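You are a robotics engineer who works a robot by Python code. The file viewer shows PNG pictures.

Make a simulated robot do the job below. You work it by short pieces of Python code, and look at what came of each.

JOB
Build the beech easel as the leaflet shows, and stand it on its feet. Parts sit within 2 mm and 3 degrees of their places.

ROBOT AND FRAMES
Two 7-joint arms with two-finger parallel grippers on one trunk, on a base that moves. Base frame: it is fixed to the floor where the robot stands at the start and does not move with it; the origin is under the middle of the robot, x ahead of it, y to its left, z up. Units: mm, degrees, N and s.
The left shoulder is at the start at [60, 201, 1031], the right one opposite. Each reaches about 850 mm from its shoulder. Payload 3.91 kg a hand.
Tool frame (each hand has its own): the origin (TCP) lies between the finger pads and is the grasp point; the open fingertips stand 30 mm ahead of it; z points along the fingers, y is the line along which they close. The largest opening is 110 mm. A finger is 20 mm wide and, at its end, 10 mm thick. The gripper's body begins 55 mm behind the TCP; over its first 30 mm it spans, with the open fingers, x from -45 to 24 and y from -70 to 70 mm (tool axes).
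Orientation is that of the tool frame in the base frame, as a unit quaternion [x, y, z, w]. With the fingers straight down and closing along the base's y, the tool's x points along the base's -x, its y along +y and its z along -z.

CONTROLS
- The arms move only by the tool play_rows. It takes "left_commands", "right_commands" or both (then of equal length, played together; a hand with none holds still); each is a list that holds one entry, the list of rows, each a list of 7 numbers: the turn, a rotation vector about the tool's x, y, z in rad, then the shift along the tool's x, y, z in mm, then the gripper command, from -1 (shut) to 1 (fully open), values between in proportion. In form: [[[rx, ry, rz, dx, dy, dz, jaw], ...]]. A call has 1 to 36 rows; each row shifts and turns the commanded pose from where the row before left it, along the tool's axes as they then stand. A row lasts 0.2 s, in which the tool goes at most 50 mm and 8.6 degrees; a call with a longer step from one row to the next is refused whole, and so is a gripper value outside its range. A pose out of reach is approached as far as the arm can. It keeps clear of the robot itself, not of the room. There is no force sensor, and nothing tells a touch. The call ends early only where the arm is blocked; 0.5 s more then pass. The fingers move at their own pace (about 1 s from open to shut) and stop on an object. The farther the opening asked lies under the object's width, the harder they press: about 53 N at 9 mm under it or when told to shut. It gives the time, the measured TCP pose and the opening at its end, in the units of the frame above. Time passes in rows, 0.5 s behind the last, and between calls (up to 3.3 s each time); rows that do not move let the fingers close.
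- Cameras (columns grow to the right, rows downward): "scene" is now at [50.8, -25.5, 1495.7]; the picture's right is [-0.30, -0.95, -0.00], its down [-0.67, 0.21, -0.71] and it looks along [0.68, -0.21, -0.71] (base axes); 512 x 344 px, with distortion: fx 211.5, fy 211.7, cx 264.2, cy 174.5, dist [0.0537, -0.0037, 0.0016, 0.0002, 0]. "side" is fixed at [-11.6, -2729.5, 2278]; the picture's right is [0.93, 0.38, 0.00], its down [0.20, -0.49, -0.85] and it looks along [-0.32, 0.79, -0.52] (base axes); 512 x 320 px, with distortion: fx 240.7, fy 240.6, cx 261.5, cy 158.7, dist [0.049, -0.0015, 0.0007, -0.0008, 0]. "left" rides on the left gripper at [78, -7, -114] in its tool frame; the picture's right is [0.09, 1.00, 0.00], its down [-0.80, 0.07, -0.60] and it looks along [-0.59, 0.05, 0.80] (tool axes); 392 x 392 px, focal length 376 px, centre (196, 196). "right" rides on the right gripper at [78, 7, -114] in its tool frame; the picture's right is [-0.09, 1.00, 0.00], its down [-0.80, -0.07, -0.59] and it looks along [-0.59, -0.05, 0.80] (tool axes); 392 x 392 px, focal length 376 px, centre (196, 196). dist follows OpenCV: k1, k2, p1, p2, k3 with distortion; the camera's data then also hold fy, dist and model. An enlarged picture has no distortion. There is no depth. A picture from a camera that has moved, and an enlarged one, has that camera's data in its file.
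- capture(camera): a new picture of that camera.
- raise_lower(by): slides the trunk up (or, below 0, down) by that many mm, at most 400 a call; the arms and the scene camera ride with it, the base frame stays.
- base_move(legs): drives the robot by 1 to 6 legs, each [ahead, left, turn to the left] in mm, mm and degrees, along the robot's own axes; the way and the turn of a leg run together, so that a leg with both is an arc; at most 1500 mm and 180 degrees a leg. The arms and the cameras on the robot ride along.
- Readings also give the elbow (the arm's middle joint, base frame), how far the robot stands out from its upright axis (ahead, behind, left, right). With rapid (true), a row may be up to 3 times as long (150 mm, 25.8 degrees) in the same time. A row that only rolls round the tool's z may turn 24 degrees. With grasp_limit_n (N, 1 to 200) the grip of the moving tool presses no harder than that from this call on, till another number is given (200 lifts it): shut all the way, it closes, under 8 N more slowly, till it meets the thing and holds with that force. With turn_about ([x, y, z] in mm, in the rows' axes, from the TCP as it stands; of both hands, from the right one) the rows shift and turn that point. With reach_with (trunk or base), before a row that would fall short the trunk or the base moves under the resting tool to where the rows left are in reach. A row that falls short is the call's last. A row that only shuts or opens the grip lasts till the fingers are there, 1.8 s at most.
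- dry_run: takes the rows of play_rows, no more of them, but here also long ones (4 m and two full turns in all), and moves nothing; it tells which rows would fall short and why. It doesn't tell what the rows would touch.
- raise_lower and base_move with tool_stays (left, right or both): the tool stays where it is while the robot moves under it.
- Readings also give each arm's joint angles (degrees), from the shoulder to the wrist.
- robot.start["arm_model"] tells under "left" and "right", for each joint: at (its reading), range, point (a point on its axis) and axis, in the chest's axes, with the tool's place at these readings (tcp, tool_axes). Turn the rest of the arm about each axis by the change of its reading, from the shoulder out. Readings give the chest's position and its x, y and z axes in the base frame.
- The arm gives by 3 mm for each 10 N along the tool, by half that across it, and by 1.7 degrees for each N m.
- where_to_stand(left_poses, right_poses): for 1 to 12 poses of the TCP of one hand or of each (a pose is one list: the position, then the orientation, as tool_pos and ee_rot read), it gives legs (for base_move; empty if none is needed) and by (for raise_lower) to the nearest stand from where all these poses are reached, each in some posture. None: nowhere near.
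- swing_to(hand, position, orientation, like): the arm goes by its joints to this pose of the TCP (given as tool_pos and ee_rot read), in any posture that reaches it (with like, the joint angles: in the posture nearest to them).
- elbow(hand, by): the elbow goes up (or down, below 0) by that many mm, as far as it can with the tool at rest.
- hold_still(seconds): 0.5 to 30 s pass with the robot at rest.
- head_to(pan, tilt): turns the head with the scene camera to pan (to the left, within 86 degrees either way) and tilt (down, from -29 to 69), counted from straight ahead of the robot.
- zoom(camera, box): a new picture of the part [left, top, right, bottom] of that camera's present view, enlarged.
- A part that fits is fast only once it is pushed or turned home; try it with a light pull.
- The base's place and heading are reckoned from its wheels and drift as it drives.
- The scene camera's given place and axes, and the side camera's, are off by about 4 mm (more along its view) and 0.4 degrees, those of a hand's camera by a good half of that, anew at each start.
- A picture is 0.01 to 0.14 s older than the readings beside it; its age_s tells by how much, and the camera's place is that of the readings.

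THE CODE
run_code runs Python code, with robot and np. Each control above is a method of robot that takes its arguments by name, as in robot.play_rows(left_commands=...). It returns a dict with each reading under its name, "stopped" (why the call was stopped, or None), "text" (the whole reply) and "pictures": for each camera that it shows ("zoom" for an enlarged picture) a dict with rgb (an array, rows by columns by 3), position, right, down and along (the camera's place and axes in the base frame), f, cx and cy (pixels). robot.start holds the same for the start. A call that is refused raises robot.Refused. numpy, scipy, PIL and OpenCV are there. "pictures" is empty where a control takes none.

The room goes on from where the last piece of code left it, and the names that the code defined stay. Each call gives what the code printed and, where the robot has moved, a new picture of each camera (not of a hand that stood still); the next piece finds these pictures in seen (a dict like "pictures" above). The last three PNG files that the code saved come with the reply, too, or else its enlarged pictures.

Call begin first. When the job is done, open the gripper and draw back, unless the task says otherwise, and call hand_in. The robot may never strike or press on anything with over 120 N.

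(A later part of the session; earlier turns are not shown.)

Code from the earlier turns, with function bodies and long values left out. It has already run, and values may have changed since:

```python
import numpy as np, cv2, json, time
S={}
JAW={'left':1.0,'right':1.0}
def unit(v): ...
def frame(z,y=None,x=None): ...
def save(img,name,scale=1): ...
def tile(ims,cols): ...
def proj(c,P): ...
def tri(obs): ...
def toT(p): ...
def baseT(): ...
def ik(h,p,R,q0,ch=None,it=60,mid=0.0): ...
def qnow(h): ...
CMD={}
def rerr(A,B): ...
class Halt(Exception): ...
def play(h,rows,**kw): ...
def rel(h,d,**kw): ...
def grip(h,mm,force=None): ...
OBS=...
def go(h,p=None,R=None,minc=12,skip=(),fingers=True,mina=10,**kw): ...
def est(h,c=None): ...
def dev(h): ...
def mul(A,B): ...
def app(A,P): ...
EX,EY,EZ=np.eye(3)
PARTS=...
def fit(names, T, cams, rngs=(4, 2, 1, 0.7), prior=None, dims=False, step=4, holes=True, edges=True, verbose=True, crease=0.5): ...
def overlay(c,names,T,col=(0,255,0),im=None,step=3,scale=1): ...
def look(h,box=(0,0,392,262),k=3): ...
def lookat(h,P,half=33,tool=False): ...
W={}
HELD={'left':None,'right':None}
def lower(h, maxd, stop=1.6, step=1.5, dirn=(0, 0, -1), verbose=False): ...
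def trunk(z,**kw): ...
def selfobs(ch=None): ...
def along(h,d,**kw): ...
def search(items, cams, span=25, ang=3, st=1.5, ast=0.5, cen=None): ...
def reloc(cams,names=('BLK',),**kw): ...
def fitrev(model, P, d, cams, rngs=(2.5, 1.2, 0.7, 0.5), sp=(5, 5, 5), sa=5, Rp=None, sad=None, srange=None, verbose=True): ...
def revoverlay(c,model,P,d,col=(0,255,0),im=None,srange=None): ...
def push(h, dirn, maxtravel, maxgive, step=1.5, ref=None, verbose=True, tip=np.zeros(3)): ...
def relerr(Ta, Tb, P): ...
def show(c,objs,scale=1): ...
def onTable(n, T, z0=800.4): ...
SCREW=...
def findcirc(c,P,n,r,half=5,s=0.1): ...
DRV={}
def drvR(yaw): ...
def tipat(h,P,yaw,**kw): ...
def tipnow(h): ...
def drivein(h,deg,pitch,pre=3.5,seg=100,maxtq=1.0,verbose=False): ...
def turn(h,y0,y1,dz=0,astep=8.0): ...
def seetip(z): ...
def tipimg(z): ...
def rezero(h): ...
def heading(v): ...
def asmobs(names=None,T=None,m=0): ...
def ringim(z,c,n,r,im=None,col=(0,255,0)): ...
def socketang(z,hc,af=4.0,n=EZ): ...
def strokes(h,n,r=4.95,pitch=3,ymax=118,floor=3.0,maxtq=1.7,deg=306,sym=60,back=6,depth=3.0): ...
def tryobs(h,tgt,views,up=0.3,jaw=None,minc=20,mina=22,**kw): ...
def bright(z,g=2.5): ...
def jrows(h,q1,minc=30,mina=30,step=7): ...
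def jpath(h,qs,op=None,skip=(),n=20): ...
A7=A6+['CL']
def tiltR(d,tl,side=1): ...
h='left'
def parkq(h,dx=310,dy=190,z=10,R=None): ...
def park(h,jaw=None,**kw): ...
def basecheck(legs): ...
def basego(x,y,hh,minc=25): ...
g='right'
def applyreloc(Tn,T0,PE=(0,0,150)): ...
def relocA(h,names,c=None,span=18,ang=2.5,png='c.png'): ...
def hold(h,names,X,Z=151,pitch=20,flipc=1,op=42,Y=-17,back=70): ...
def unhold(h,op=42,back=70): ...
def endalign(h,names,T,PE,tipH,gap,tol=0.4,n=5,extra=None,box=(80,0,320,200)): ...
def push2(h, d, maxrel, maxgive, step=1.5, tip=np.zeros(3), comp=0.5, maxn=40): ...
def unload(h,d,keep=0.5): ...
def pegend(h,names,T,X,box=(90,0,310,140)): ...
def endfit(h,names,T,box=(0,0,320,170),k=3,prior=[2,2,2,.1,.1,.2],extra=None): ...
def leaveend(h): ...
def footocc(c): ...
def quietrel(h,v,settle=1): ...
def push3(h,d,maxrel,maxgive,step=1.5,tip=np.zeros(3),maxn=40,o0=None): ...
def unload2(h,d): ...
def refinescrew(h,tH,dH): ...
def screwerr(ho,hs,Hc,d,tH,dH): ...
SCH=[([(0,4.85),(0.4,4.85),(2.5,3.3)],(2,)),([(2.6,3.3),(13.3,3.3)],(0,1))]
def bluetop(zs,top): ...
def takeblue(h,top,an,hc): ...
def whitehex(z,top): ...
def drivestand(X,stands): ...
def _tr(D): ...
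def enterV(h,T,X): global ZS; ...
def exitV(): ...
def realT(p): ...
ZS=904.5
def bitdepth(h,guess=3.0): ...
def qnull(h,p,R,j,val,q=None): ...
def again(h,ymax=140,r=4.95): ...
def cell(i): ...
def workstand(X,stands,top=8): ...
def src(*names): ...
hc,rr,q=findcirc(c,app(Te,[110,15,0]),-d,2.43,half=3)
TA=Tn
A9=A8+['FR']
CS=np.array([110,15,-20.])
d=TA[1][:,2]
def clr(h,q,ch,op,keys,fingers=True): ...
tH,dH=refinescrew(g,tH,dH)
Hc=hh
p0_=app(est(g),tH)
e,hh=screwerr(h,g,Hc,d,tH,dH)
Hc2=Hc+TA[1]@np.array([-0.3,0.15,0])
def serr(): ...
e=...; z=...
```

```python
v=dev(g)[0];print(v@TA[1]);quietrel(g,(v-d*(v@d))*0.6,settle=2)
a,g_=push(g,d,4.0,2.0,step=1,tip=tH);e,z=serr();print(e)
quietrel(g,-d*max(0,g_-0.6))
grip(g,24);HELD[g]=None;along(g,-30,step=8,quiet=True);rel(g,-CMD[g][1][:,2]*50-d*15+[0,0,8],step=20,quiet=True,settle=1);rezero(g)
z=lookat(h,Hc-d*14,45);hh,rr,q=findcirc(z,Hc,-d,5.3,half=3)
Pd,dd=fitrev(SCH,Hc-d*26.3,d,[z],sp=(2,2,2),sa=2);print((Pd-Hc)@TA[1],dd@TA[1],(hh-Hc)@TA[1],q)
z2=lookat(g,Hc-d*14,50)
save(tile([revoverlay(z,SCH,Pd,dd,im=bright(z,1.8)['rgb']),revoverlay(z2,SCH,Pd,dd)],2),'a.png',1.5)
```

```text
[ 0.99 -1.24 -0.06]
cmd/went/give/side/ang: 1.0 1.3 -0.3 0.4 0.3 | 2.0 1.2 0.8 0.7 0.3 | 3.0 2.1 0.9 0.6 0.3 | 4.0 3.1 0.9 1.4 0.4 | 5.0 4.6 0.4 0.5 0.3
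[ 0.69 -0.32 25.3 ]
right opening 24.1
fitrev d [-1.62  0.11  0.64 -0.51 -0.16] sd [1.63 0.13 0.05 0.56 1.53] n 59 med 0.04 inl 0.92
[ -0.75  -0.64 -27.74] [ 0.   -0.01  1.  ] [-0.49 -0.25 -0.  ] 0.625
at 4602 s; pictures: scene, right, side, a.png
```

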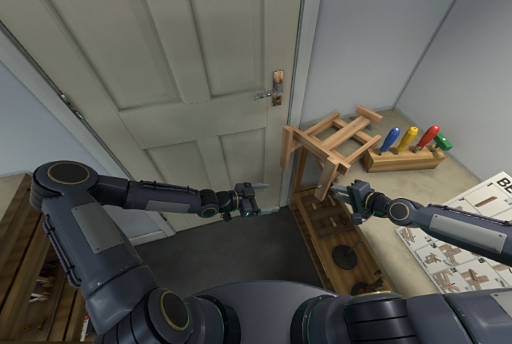

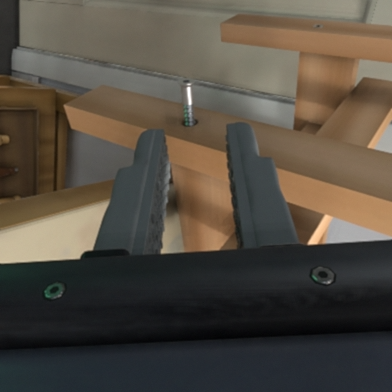

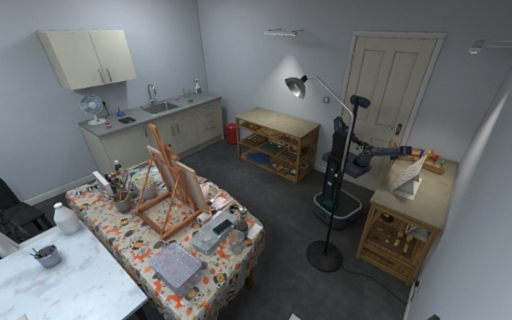

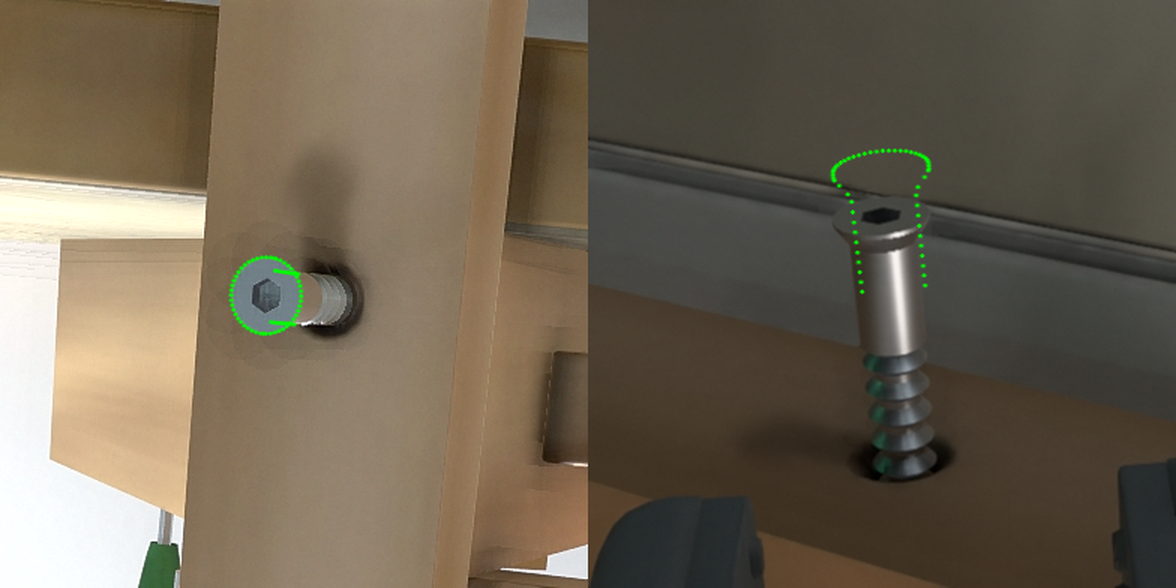

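```python
OBS['screw']=(app(TA,[110,15,-34]),TA[1],np.array([6,6,15.]))
PARTS['DRV']=[[-4,-4,30],[4,4,158]]
drivestand(110,[(x,y,b,z) for x in (60,100,130) for y in (-340,-300,-260,-220) for b in (70,80,90) for z in (1000,1030,1070)])
p,R,q=parkq(g);go(g,CMD[g][0]+[0,-10,90],quiet=True,minc=12);jpath(g,[q]);p_,R_,ql=parkq(h);jpath(h,[ql])
```

```text
((60, -340, 90, 1000), array([  7.,  90.,  35., 100., -53., -44., -37.]), 'm25 sc95 cl151 platform', array([  38.,   54.,   28.,   54.,  -62.,   63., -116.]), 'bo134')
((100, -340, 80, 1030), array([ 23.,  86.,  29., 108., -60., -51., -38.]), 'm29 sc102 cl160 platform', array([  23.,   63.,   28.,   50.,  -67.,   64., -110.]), 'bo64')
((100, -340, 90, 1000), array([ 13.,  87.,  33., 105., -58., -44., -34.]), 'm28 sc96 cl152 platform', array([  36.,   52.,   28.,   61.,  -64.,   62., -109.]), 'bo94')
((130, -340, 80, 1000), array([ 27.,  79.,  30., 114., -60., -50., -36.]), 'm36 sc97 cl155 platform', array([  20.,   60.,   29.,   54.,  -67.,   67., -107.]), 'bo34')
((130, -340, 80, 1030), array([ 28.,  84.,  28., 111., -64., -51., -35.]), 'm31 sc97 cl155 platform', array([  21.,   62.,   28.,   55.,  -68.,   64., -105.]), 'bo34')
((130, -340, 80, 1070), array([ 29.,  90.,  26., 105., -69., -52., -34.]), 'm26 sc100 cl157 platform', array([  22.,   66.,   26.,   54.,  -70.,   61., -103.]), 'bo34')
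((130, -340, 90, 1000), array([ 17.,  84.,  32., 107., -63., -44., -32.]), 'm31 sc97 cl152 platform', array([  34.,   51.,   27.,   65.,  -64.,   62., -104.]), 'bo64')
  leg to [ -3.  -9.  16. 125. -22.  62.  28.] clear 50 a_FR:f arm 123 elbow [ 393. -332. 1344.]
  leg to [ -8.  -9.  12. 125. -23.  63.  29.] clear 146 shoulders arm 213 elbow [-224. -157. 1342.]
at 4603 s; pictures: scene, right, side
```

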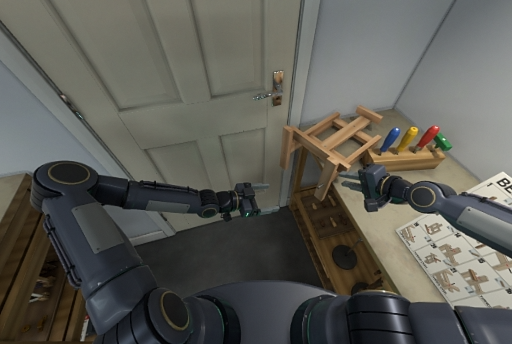

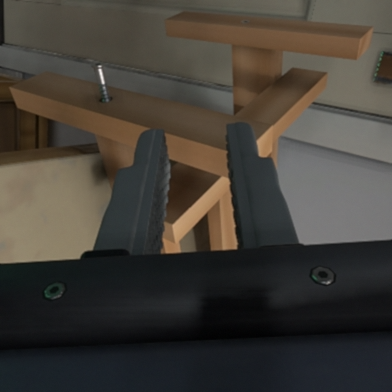

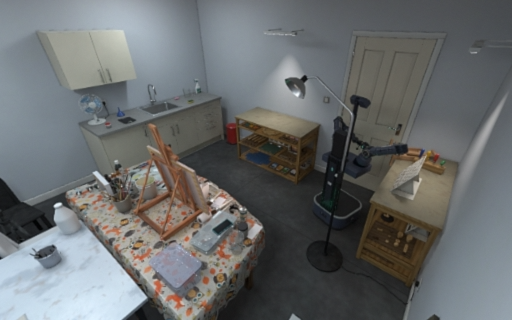

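```python
jrows(g,q,minc=25,mina=30);park(g,jaw=42);jrows(h,ql,minc=25,mina=30);park(h,jaw=62);print(qnow(h),qnow(g))
trunk(1115);print(selfobs(None)['platform'],S.get('stands out'))
b=baseT()
for x,y in ((130,10),(110,10),(110,-30),(130,-60)): print(x,y,basecheck([(b[0],b[1],0),(x,y,0)]))
```

```text
jrows (49.42691863854605, 'a_FR:f') 99
[ 87.7  18.9 122.  124.5 -39.9  74.4  48.4] [ 499. -303. 1294.]
jrows (146.06655284790116, 'shoulders') 189
[ 11.5 -10.9  28.8 125.8 -19.4  60.9  24.6] [-209. -172. 1347.]
[ 11.4 -10.5  29.1 125.4 -19.5  61.2  25.1] [ -1.6  -8.8  18.  124.7 -21.9  62.4  27.5]
chest [14.0, -269.8, 1116.1] None
(array([  87.52, -239.2 ,  911.09]), array([[ 0.27, -0.96,  0.  ],
       [ 0.96,  0.27,  0.  ],
       [-0.  ,  0.  ,  1.  ]]), array([185., 297.,  52.])) [345.0, 287.0, 367.0, 388.0]
130 10 (67.2453527255276, 'platform-a_FL')
110 10 (71.67910583759294, 'base')
110 -30 (71.67910583759294, 'base')
130 -60 (71.67910583759294, 'base')
at 4620 s; pictures: scene, right, left, side
```

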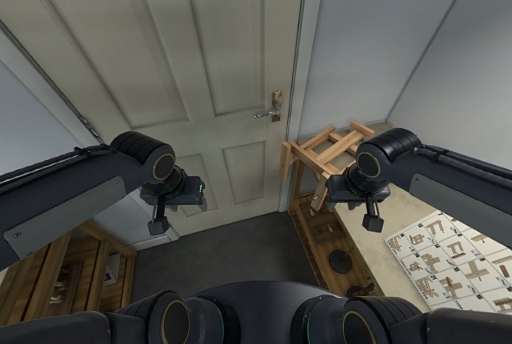

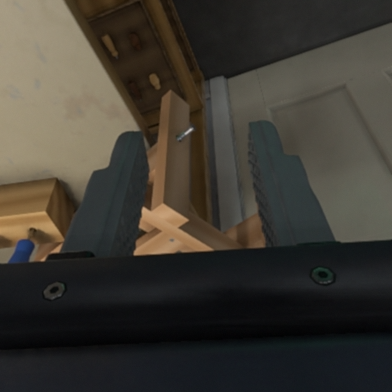

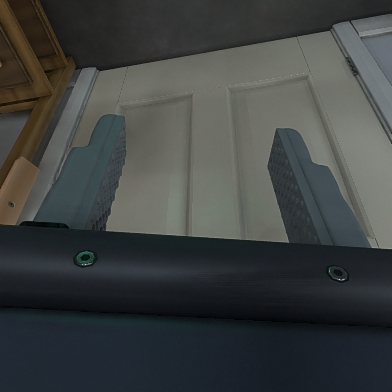

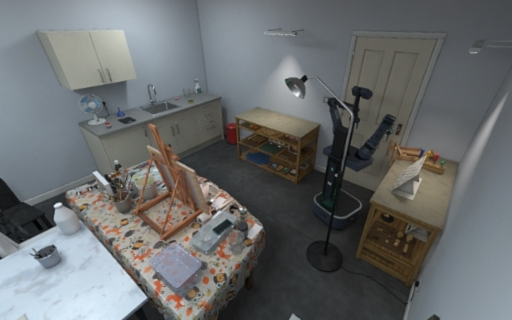

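```python
basego(125,0,0)
c=tryobs(h,[640,235,850],[(0,58,440),(10,55,440)],jaw=100)
D=reloc([look(h,k=2)],('BLK',),span=18,ang=2.5)
c=look(h,k=2);Dd=search([(A9,TA)],[c],span=8,ang=1.5);Tn=onTable(A7,fit(A9,mul(Dd,TA),[c],rngs=(2,1,.7),prior=[3,3,.3,.05,.05,1],holes=False));print(relerr(Tn,TA,[0,0,150]),heading(Tn[1][:,2]))
TA=Tn;W['A']=TA;asmobs(A9,TA);save(show(c,[(A9,Tn),('BLK',W['BLK'])]),'c.png')
top=np.array([691,229,994.5]);zs_=[]
for az in (-25,35):
    tryobs(h,top,[(az,62,235),(az,55,250)],jaw=70,minc=12);zs_.append(lookat(h,top,45))
save(tile(zs_,2),'a.png',1.5);top,an=bluetop(zs_,top)
tryobs(h,[692,228,900],[(0,40,300),(10,45,300)],jaw=70,minc=12);z=lookat(h,[692,228,880],45)
hc,rr,q=findcirc(z,[691,229,871],EZ,5.4,half=4);print(hc,rr,q);save(ringim(z,hc,EZ,5.4),'b.png',1.5)
```

```text
basego [(31.10816666042257, 'base'), (71.67910583759294, 'base')]
base [124.35   1.61   0.03]
view 0 58 440 [ 17.2   0.1  26.8 114.2 -25.3  59.   19.7]
search 0.0 [ 4.5 -3.   0. ]
fit ['BLK'] d [ 0.18 -0.4  -0.82  0.02 -0.03 -0.22] sd [0.26 0.05 0.37 0.05 0.05 0.03] n 184 med 0.13 inl 0.72 
reloc: turn 0.22 shift at landmark [-4.68  3.4  -0.  ] base [120.5    2.26   0.25]
search 0.0 [4.  2.5 0. ]
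fit ['UL', 'LR', 'TR', 'UR', 'MA', 'LE', 'CL', 'FL', 'FR'] d [-0.38  0.04 -0.46  0.01  0.05  0.04] sd [0.12 0.06 0.13 0.04 0.04 0.02] n 364 med 0.23 inl 0.68 
(array([3.65, 2.49, 0.  ]), array([0.  , 0.  , 0.04])) 23.61429801425415
view -25 62 235 [ 13.6  33.3  26.1  77.3 -33.8  70.1  -7.1]
view 35 62 235 [  0.   33.9  12.9  76.8 -34.9  71.1  56.4]
Traceback (most recent call last):
  File "code531", line 9, in <module>
    save(tile(zs_,2),'a.png',1.5);top,an=bluetop(zs_,top)
                                         ~~~~~~~^^^^^^^^^
  File "code462", line 8, in whitehex
    if len(c_)!=1: save(z['rgb'],'a.png');raise Halt('mark not found %d'%len(c_))
                                          ^^^^^^^^^^^^^^^^^^^^^^^^^^^^^^^^^^^^^^^
Halt: mark not found 2
at 4631 s; pictures: scene, right, left, side, c.png, a.png
```

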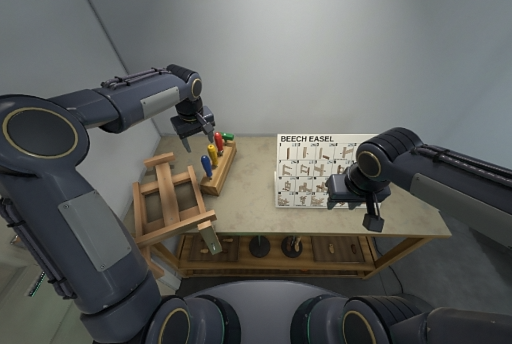

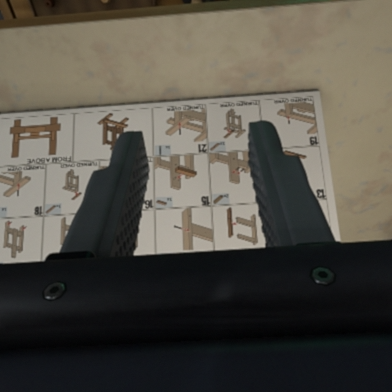

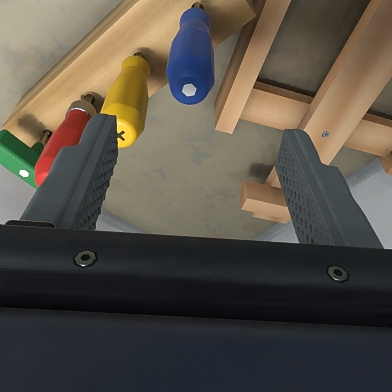

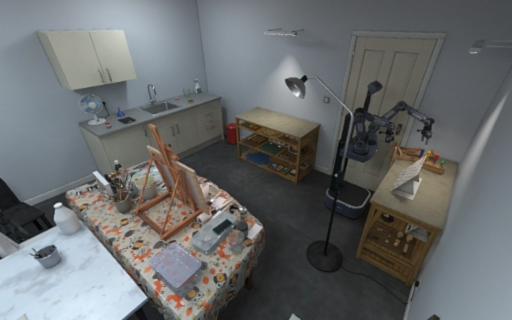

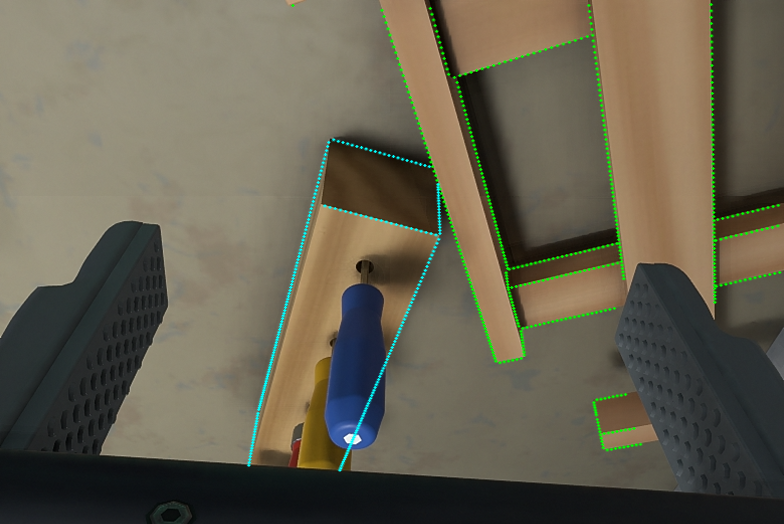

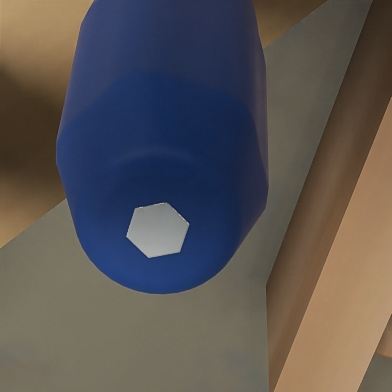

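```python
def whitehex(z,top):
    im=z['rgb'].astype(int);u=proj(z,top);m=((im[...,0]>0.6*im[...,2])&(im[...,2]>=im[...,0]-8)&(im.min(2)>50)).astype(np.uint8)
    blue=im[...,2]>1.6*im[...,0]
    k,lab,st,ce=cv2.connectedComponentsWithStats(m);ppm=z['f']/np.linalg.norm(top-z['position']);c_=[]
    for j in range(1,k):
        if 20<st[j,4]/ppm**2<70 and np.linalg.norm(ce[j]-u)/ppm<12:
            b=(lab==j).astype(np.uint8);ring=(cv2.dilate(b,np.ones((15,15),np.uint8))>0)&~(cv2.dilate(b,np.ones((7,7),np.uint8))>0)
            if blue[ring].mean()>0.8:c_.append(j)
    if len(c_)!=1: save(z['rgb'],'a.png');raise Halt('mark not found %d'%len(c_))
    i=c_[0];cn=max(cv2.findContours((lab==i).astype(np.uint8),cv2.RETR_EXTERNAL,cv2.CHAIN_APPROX_NONE)[0],key=len)[:,0,:]+.5
    return ce[i]+.5,cn
top,an=bluetop(zs_,top)
tryobs(h,[692,228,900],[(0,40,300),(10,45,300)],jaw=70,minc=12);z=lookat(h,[692,228,880],45)
hc,rr,q=findcirc(z,[691,229,871],EZ,5.4,half=4);print(hc,rr,q);save(ringim(z,hc,EZ,5.4),'b.png',1.5);save(tile(zs_,2),'a.png')
```

```text
top [698.23 228.12 995.1 ] [0.1 0.1] corner headings [23.1 22.4]
view 0 40 300 [  5.   16.2   8.6 121.1 -62.8  23.7  51.7]
[691.4  227.83 871.  ] 5.344731077590393 0.9166666666666666
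at 4633 s; pictures: scene, left, side, b.png, a.png
```

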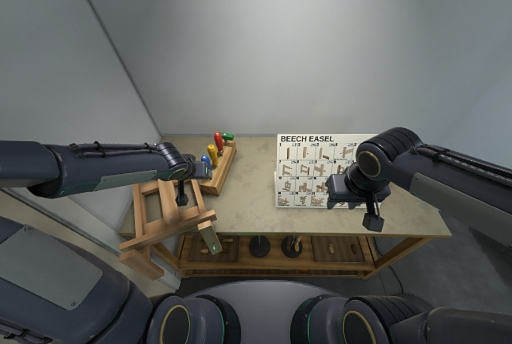

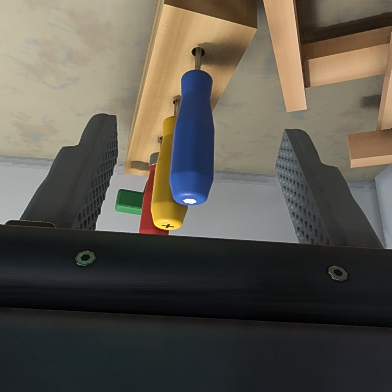

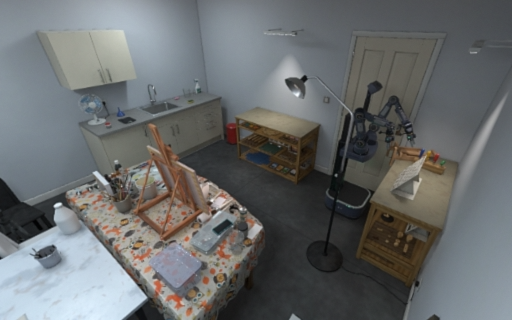

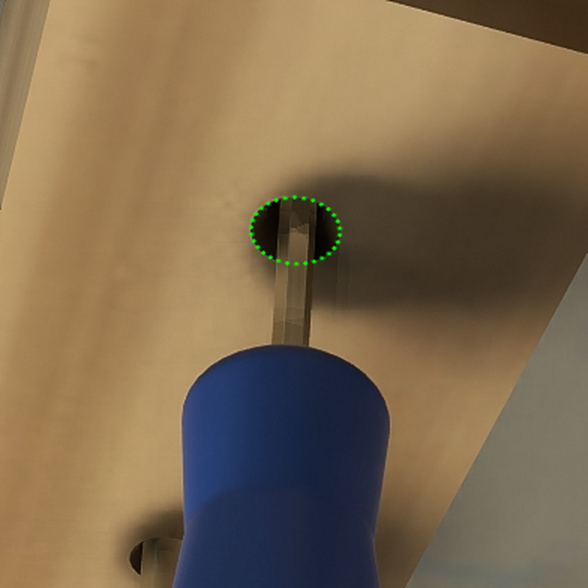

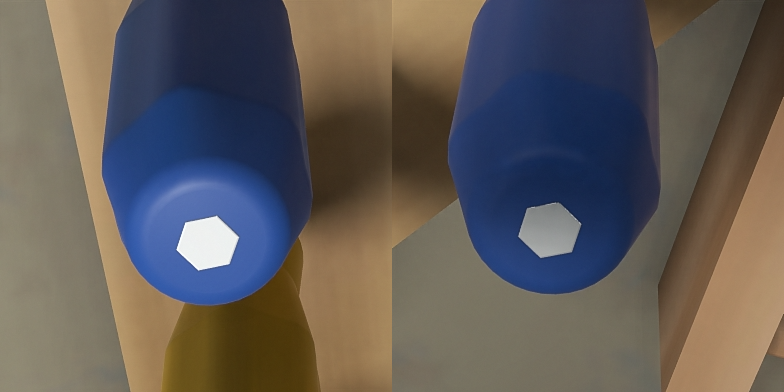

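```python
w=takeblue(h,top,an,hc)
z=lookat(h,DRV['tip'],33,tool=True);tp,sc=seetip(z);print(tp,sc);DRV.update(tip=tp,ax=unit(tp));save(tile([z['rgb'],cv2.resize(tipimg(z),(392,392))],2),'a.png',1.5)
```

```text
axis [-0.03 -0.   -1.  ] closing 82.75892751175044
top again [-0.55 -0.07  0.  ]
left opening 27.1
left opening 26.7
dev (array([-0.16,  0.55,  0.13]), array([-0.09,  0.06, -0.05]))
[  0.02   0.44 157.6 ] 0.3818506298301154
at 4647 s; pictures: scene, left, side, a.png
```

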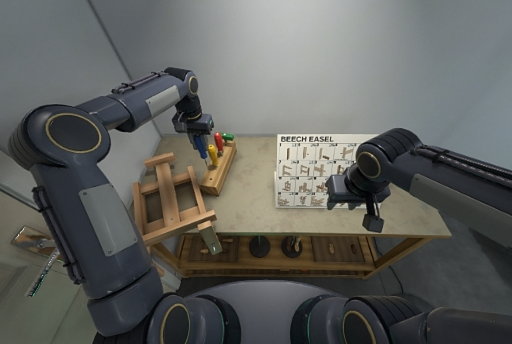

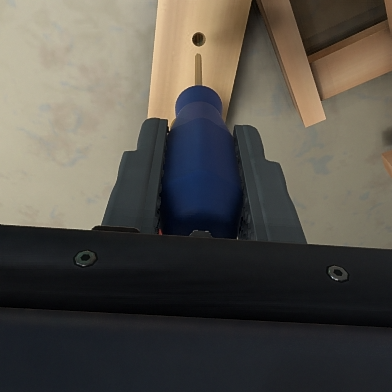

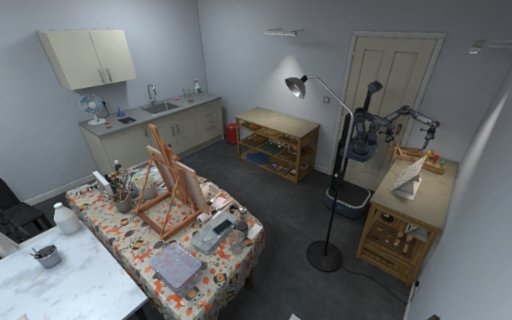

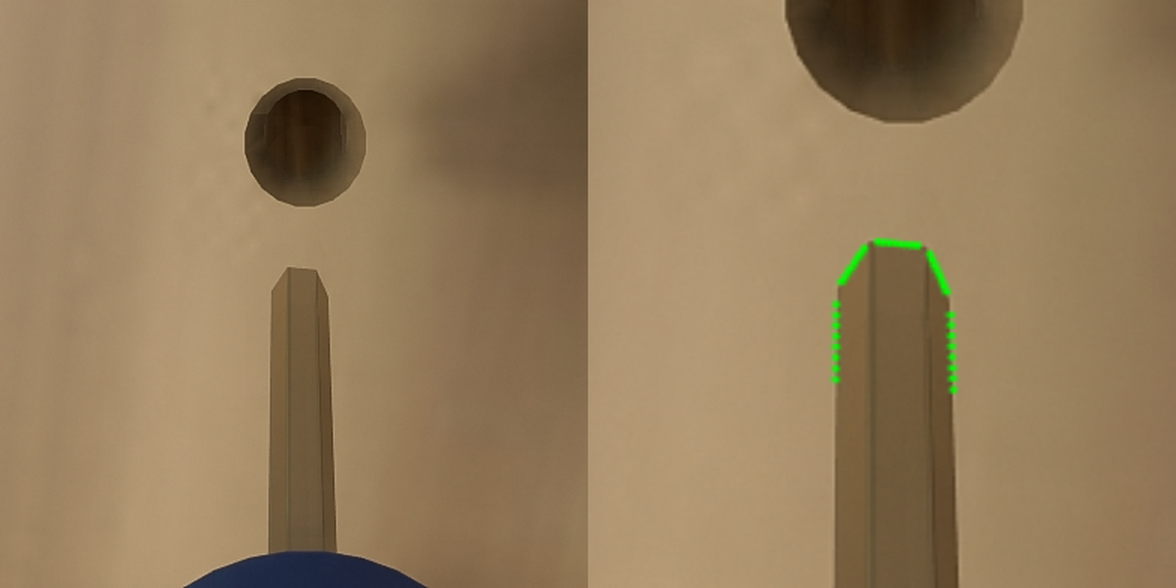

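```python
OBS['screw']=(app(TA,[110,15,-34]),TA[1],np.array([6,6,15.]))
go(h,CMD[h][0]+[-30,0,100],quiet=True,skip=('tools','block'),minc=10);park(h,z=100)
basego(90,-320,82);trunk(1030)
c=tryobs(g,app(TA,[60,-20,160]),[(50,55,420),(70,55,400),(40,60,400)],jaw=100);relocA(g,A9)
d=TA[1][:,2];Rd=frame(d,x=-EZ);pd=app(TA,[110,15,-47-70-157.6]);qd,e=ik(h,pd,Rd,[23,86,29,108,-60,-51,-38]);print(qd,e);jpath(h,[qd])
```

```text
basego [(65.87017738010553, 'base'), (16.644248226614263, 'platform-a_FR')]
base [  87.93 -320.39   83.65]
chest [5.8, -334.6, 1031.5] None
view 50 55 420 [  4.6  26.4   4.7  64.8 -30.9  76.2  34.7]
fit ['UL', 'LR', 'TR', 'UR', 'MA', 'LE', 'CL', 'FL', 'FR'] d [ 1.29  1.36 -0.54 -0.03 -0.14 -0.19] sd [0.06 0.08 0.11 0.03 0.02 0.02] n 890 med 0.22 inl 0.71 
reloc: turn -1.31 shift [14.98 -8.28  0.  ] base [  87.23 -318.19   82.34]
[ 26.26  85.61  26.16 116.13 -61.94 -54.62 -41.9 ] 0.028864571979212498
  leg to [ 26.  86.  26. 116. -62. -55. -42.] clear 68 screw:held arm 279 elbow [-210.   91. 1003.]
at 4661 s; pictures: scene, right, left, side, c.png
```

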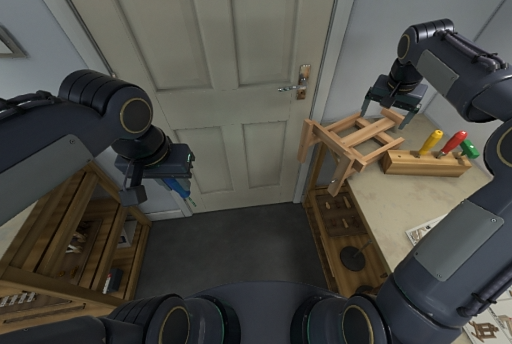

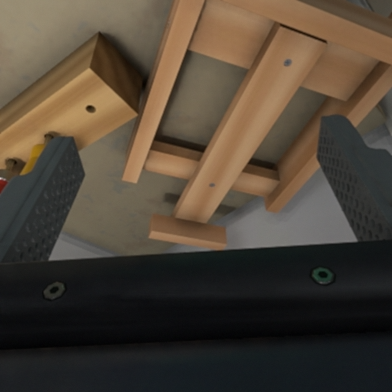

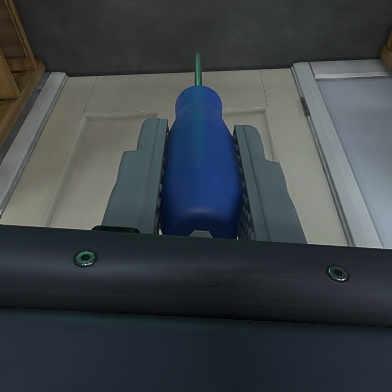

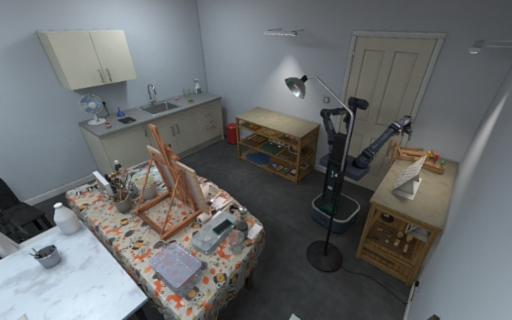

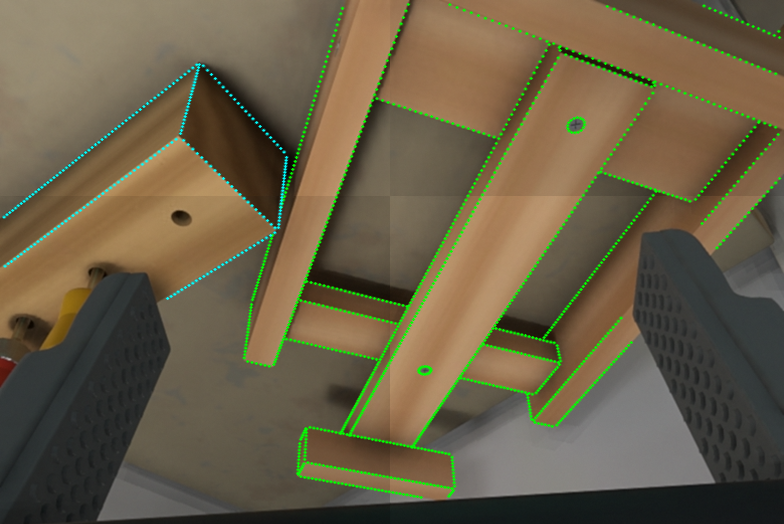

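```python
Tn=hold(g,A9,110);print(relerr(Tn,TA,[110,0,0]))
pd=app(Tn,[110,15,-47-70-157.6]);qd,e=ik(h,pd,Rd,qd);jrows(h,qd,minc=25,mina=30);play(h,[[0,0,0,0,0,0,JAW[h]]]*2);rezero(h)
go(h,app(Tn,[110,15,-47-25-157.6]),Rd,quiet=True,step=15,settle=2);rezero(h);print(qnow(h))
c=look(h,k=3);c['occ']+=[(c['tool'],np.array([-17,-17,-35.]),np.array([17,17,80.])),(c['tool'],np.array([-3,-3,80.]),np.array([3,3,158.]))]
Te=fit(A9,Tn,[c],rngs=(3,1.5,.7,.5),prior=[3,3,1.5,.2,.2,.5],holes=False);print(relerr(Te,Tn,CS)[0]@Tn[1]);save(overlay(c,A9,Te),'a.png',0.8)
z=lookat(h,app(Te,[110,16,-46]),33);save(bright(z,2)['rgb'],'b.png',1.5)
```

```text
right opening 42.8
fit ['UL', 'LR', 'TR', 'UR', 'MA', 'LE', 'CL', 'FL', 'FR'] d [ 0.15 -1.46 -0.76  0.   -0.02 -0.17] sd [0.11 0.07 0.15 0.05 0.05 0.06] n 142 med 0.06 inl 0.94 
right opening 19.8
right opening 20.0
hold dev [-0.01 -1.24 -1.75] (array([-0.11, -1.49, -2.21]), array([0.34, 0.19, 0.28])) [  24.8   56.1   18.5   59.2  -59.2   56.9 -110.2]
(array([-0.43, -0.98,  0.  ]), array([-0.  , -0.  , -0.17]))
jrows (68.39456526979873, 'screw:held') 214
[ 25.7  84.8  25.9 116.6 -61.2 -55.3 -41.9] [-210.   95. 1008.]
[ 20.2  88.   28.7 110.3 -56.9 -53.4 -41.8]
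fit ['UL', 'LR', 'TR', 'UR', 'MA', 'LE', 'CL', 'FL', 'FR'] d [ 2.2   1.07 -0.91 -0.11 -0.01  0.22] sd [0.12 0.11 0.05 0.02 0.02 0.02] n 561 med 0.14 inl 0.85 
[0.85 0.58 2.87]
at 4682 s; pictures: scene, right, left, side, c.png, a.png, b.png
```

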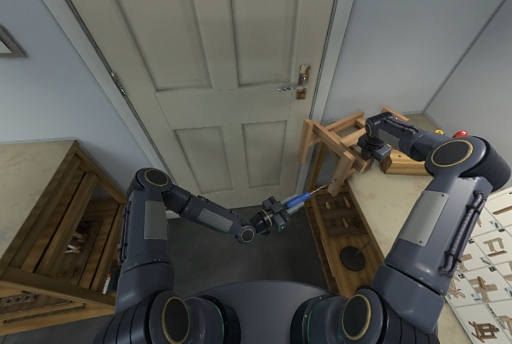

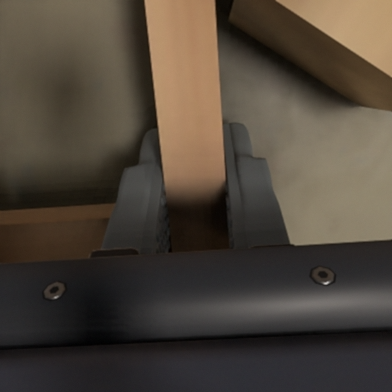

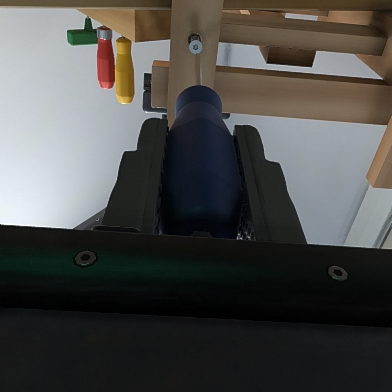

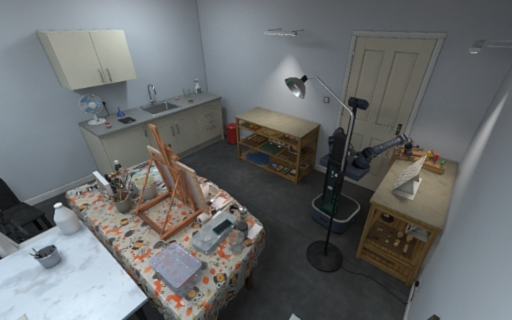

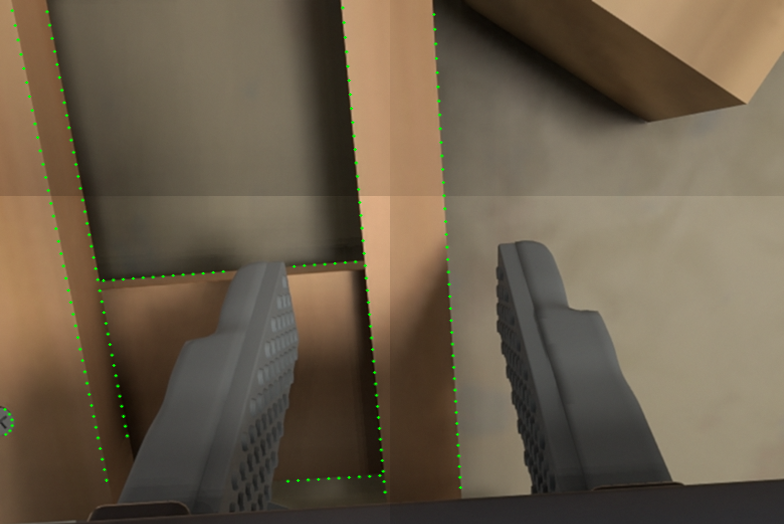

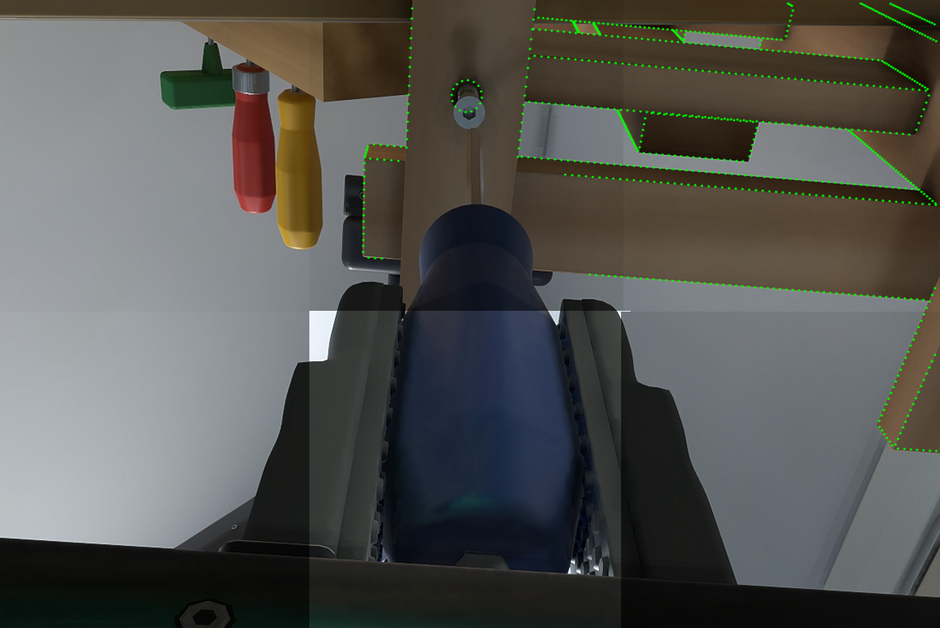

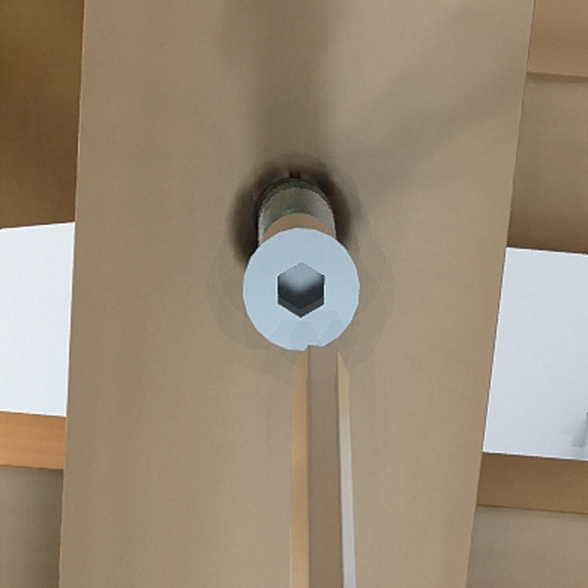

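```python
rezero(g)
D=enterV(h,Te,110);TV=mul(D,Te)
print(tipnow(h),DRV['yaw'],rerr(drvR(DRV['yaw']),CMD[h][1]))
HD=np.array([0,0,ZS+28.5])+TV[1][:,1]*1.0
tipat(h,HD+[0,0,17],DRV['yaw'],step=6,settle=2);rezero(h)
obs_=[];ims=[]
for y in (DRV['yaw'],-130,50,130):
    if y!=DRV['yaw']: turn(h,DRV['yaw'],y,astep=20);DRV['yaw']=y;play(h,[[0,0,0,0,0,0,JAW[h]]]*2)
    z=lookat(h,HD,33);hc,rr,q=findcirc(z,HD,EZ,4.95,half=5);print(y,hc,'%.2f %.2f'%(rr,q),'socket',np.round(socketang(z,hc),2),qnow(h),'elbow',realT(toT(S['left_elbow'])).round());obs_.append((z,proj(z,hc)));ims.append(ringim(z,hc,EZ,4.95))
print(tri(obs_));save(tile(ims,4),'a.png')
```

```text
[ -0.26   3.25 953.4 ] -41.8 [-0.07  0.09 -0.  ]
-41.8 [ -0.73   1.64 928.5 ] 5.03 0.92 socket [21.73  0.35  0.22] [ 19.3  88.4  29.2 109.3 -56.2 -53.1 -41.8] elbow [-166.  100.  998.]
-130 [ -0.05   1.61 928.5 ] 4.95 0.88 socket [22.71  0.35  0.21] [   0.7   82.    11.5  109.   -49.6  -70.6 -115.4] elbow [ -79.  105. 1078.]
50 [ -0.82   1.85 928.5 ] 4.95 0.94 socket [22.14  0.38  0.24] [ 39.2 104.6  47.  108.9 -57.9 -30.4  28.4] elbow [-231.   44.  881.]
130 [ -0.99   0.81 928.5 ] 4.95 0.90 socket [21.93  0.39  0.26] [ 41.3 106.8  49.5 109.5 -54.6 -27.3 102.7] elbow [-235.   32.  865.]
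(array([ -0.65,   1.47, 927.94]), array([0.09, 0.51, 0.5 , 0.71]))
at 4689 s; pictures: scene, left, side, a.png
```

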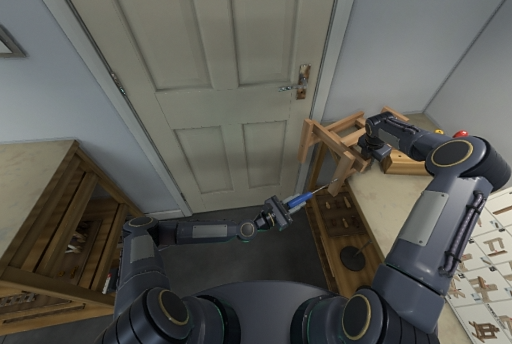

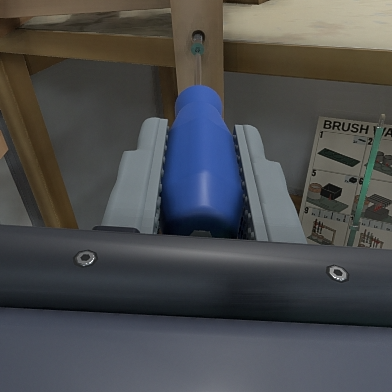

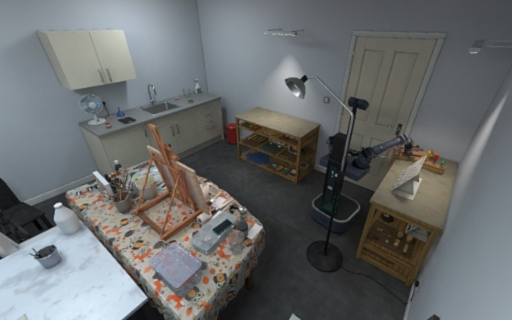

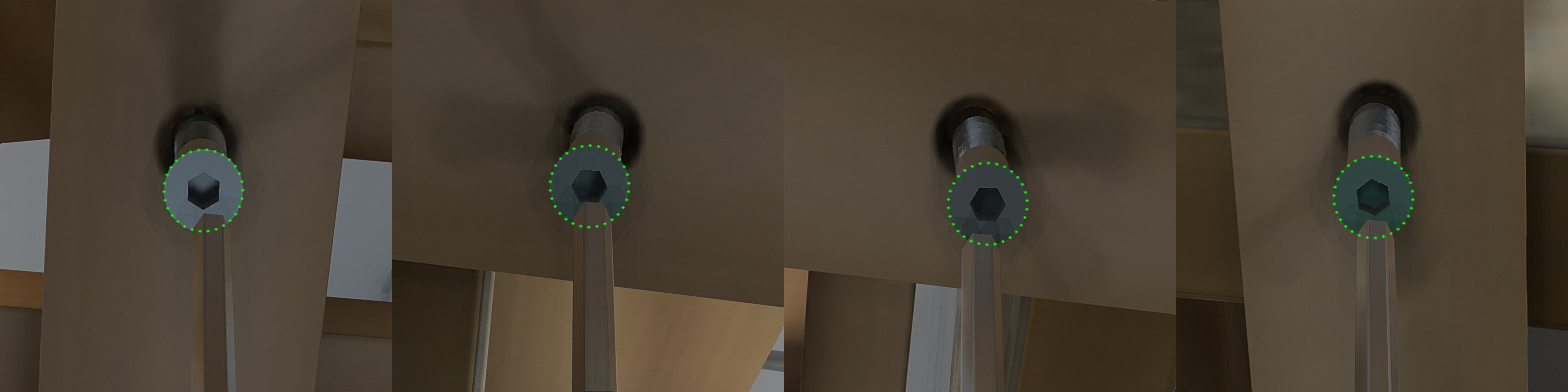

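```python
HD=np.array([-0.7,1.4,928.0]);ZS=901.5
turn(h,DRV['yaw'],172,astep=20);DRV['yaw']=172.;play(h,[[0,0,0,0,0,0,JAW[h]]]*2);rezero(h);print(qnow(h))
for i in range(5):
    z=lookat(h,HD,33);tp,sc=seetip(z)
    if sc>0.17 and i==0: DRV.update(tip=tp,ax=unit(tp))
    hc,rr,q=findcirc(z,HD,EZ,4.95,half=4);e=hc-app(z['tool'],DRV['tip']);print(e,q,np.round(socketang(z,hc),2))
    if q<0.4: raise Halt('head')
    if i and np.linalg.norm(e[:2])<0.35: break
    rel(h,[e[0]*0.8,e[1]*0.8,(e[2]+4.0)*(i==0)],quiet=True,settle=2,step=4)
rezero(h);t,g_=lower(h,13,stop=3.0,step=1,verbose=True);print(tipnow(h),dev(g)[0])
r_=bitdepth(h);print(r_[:3]);save(bright(r_[3],2)['rgb'],'a.png',1.5)
```

```text
[ 44.7 110.5  52.4 109.3 -50.9 -22.8 137. ]
[ -0.42  -0.25 -18.73] 0.8958333333333334 [21.87  0.39  0.26]
[-0.72 -0.85 -4.01] 0.8333333333333334 [22.31  0.22  0.16]
[-0.75 -0.83 -4.36] 0.8958333333333334 [21.93  0.22  0.16]
[-0.78 -0.8  -4.44] 0.875 [23.12  0.23  0.14]
[-0.78 -0.35 -3.88] 0.8541666666666666 [31.85  0.22  0.15]
  t 1.0 give -0.08 [-0.09 -0.94 -0.  ] [ 0.15 -0.25 -0.19]
  t 2.0 give -0.40 [ 0.22 -0.89 -0.32] [ 0.2  -0.41 -0.25]
  t 3.0 give 0.12 [-0.39 -0.88  0.2 ] [ 0.05 -0.44 -0.13]
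  t 4.0 give 0.90 [ 0.33 -0.45  0.98] [ 0.09 -0.36 -0.21]
  t 5.0 give 1.72 [ 0.4  -0.46  1.8 ] [ 0.07 -0.37 -0.2 ]
  t 6.0 give 2.49 [ 0.38 -0.67  2.57] [ 0.15 -0.37 -0.18]
  t 7.0 give 2.99 [ 0.37 -0.72  3.07] [ 0.04 -0.25 -0.21]
  t 8.0 give 3.03 [ 0.   -0.67  3.11] [ 0.02 -0.18 -0.21]
[ -3.27  -1.63 927.52] [-1.54  0.48 -1.28]
(np.float64(1.6558648514458119), np.float64(0.1301672206791695), 0.875)
at 4699 s; pictures: scene, left, side, a.png
```

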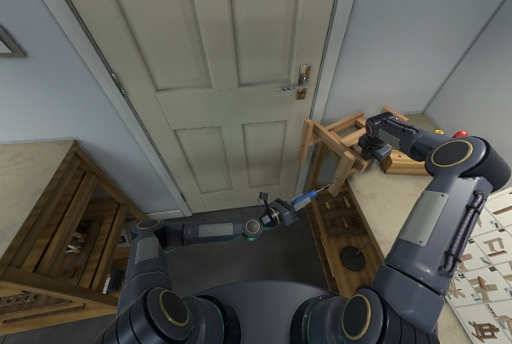

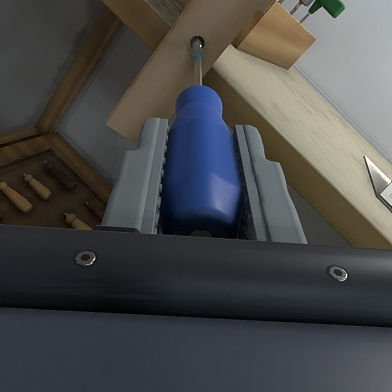

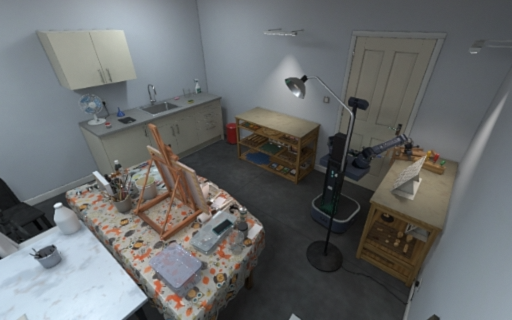

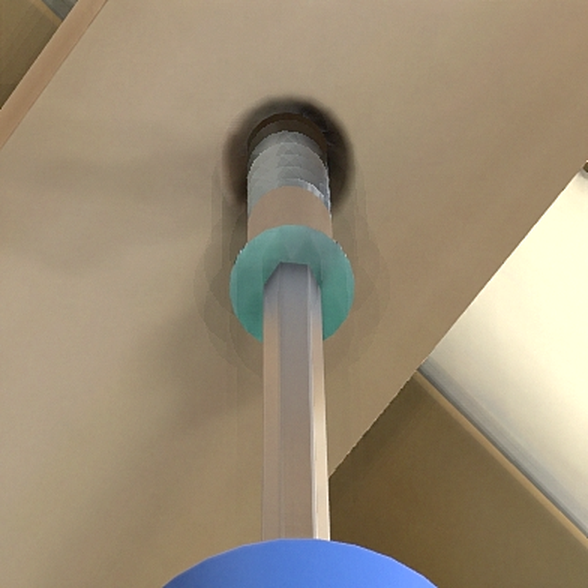

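```python
for i in range(3):
    drivein(h,51,3,pre=4,seg=51,maxtq=1.7);v=dev(h)[0];print('   left',v,'right',dev(g)[0],bitdepth(h)[:3])
r_=bitdepth(h);save(bright(r_[3],2)['rgb'],'a.png',1.5)
```

```text
turned 51 sank 0.6 tip [ -2.4   -1.99 926.29] give 3.6 twist 0.51 other -0.43 J7 108.1
   left [ 0.77 -0.85  3.65] right [-0.61 -0.75 -1.57] (np.float64(2.2153614035049305), np.float64(0.12821093666979624), 0.875)
  turned 51 sank 1.1 tip [ -2.42  -2.4  924.97] give 3.3 twist 0.47 other -0.49 J7 69.8
   left [ 0.43 -0.69  3.26] right [-1.01 -0.9  -2.79] (np.float64(2.283565564793288), np.float64(0.15637476962470856), 0.875)
  turned 51 sank 0.2 tip [ -2.51  -1.72 924.81] give 4.3 twist 0.31 other -0.49 J7 27.9
   left [ 0.28 -0.17  4.27] right [-0.96 -0.9  -2.68] (np.float64(2.2481279726572687), np.float64(0.18381240106079408), 0.8541666666666666)
at 4704 s; pictures: scene, left, side, a.png
```

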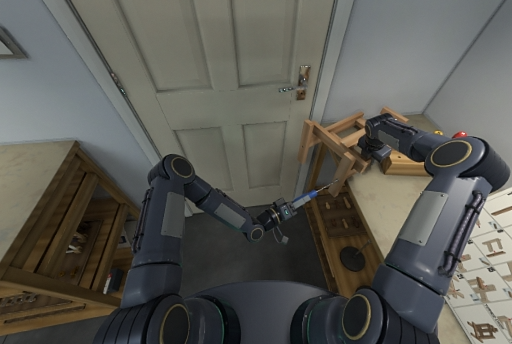

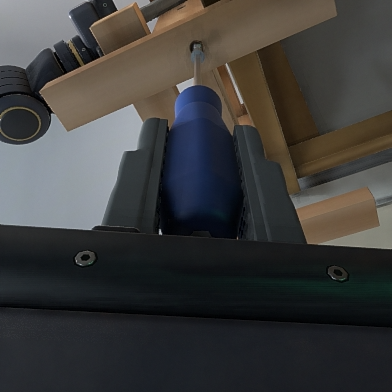

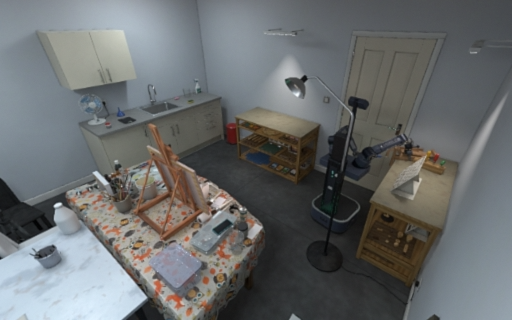

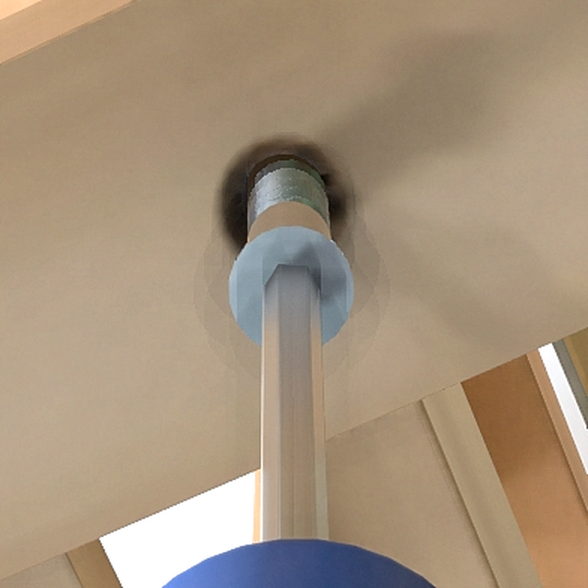

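```python
drivein(h,153,3,pre=4,seg=77,maxtq=1.7);print(bitdepth(h)[:3],qnow(h))
HD=strokes(h,2,ymax=176,depth=2.8)
print(qnow(h),dev(h)[0],dev(g)[0]);r_=bitdepth(h);print(r_[:3]);save(bright(r_[3],2)['rgb'],'a.png',1.5)
```

```text
turned 153 sank 0.4 tip [ -0.92  -1.29 924.26] give 4.8 twist 0.67 other -0.45 J7 -94.5
(np.float64(2.5137602953889187), np.float64(0.09638882501683269), 0.875) [-29.7  83.8 -14.5 105.7 -31.  -88.9 -94.5]
   engage try 0 off [0.2  0.59 1.46] dtip [-0.04 -0.1 ] sc 0.29 n 0 e [ 0.24 -0.26] wiggle 0 depth 2.2
  turned 306 sank 2.0 tip [  1.2   -0.87 922.31] give 3.9 twist 0.72 other -0.58 J7 -90.4
  head above face 23.6 yaw -133 open 26.7
   engage try 0 off [ 0.74 -1.11 -0.49] dtip [-0.04 -0.04] sc 0.32 n 1 e [-0.32 -0.27] wiggle 0 depth 3.1
  turned 306 sank 2.0 tip [  0.55  -0.12 919.69] give 4.0 twist 1.04 other -0.47 J7 -86.3
  head above face 21.0 yaw -133 open 26.7
[-35.4  83.7 -20.2 105.7 -27.8 -89.8 -86.3] [-0.94  0.42  4.03] [-1.27  0.55 -1.16]
(np.float64(2.293769034582542), np.float64(0.0033849338132650028), 0.8958333333333334)
at 4735 s; pictures: scene, left, side, a.png
```

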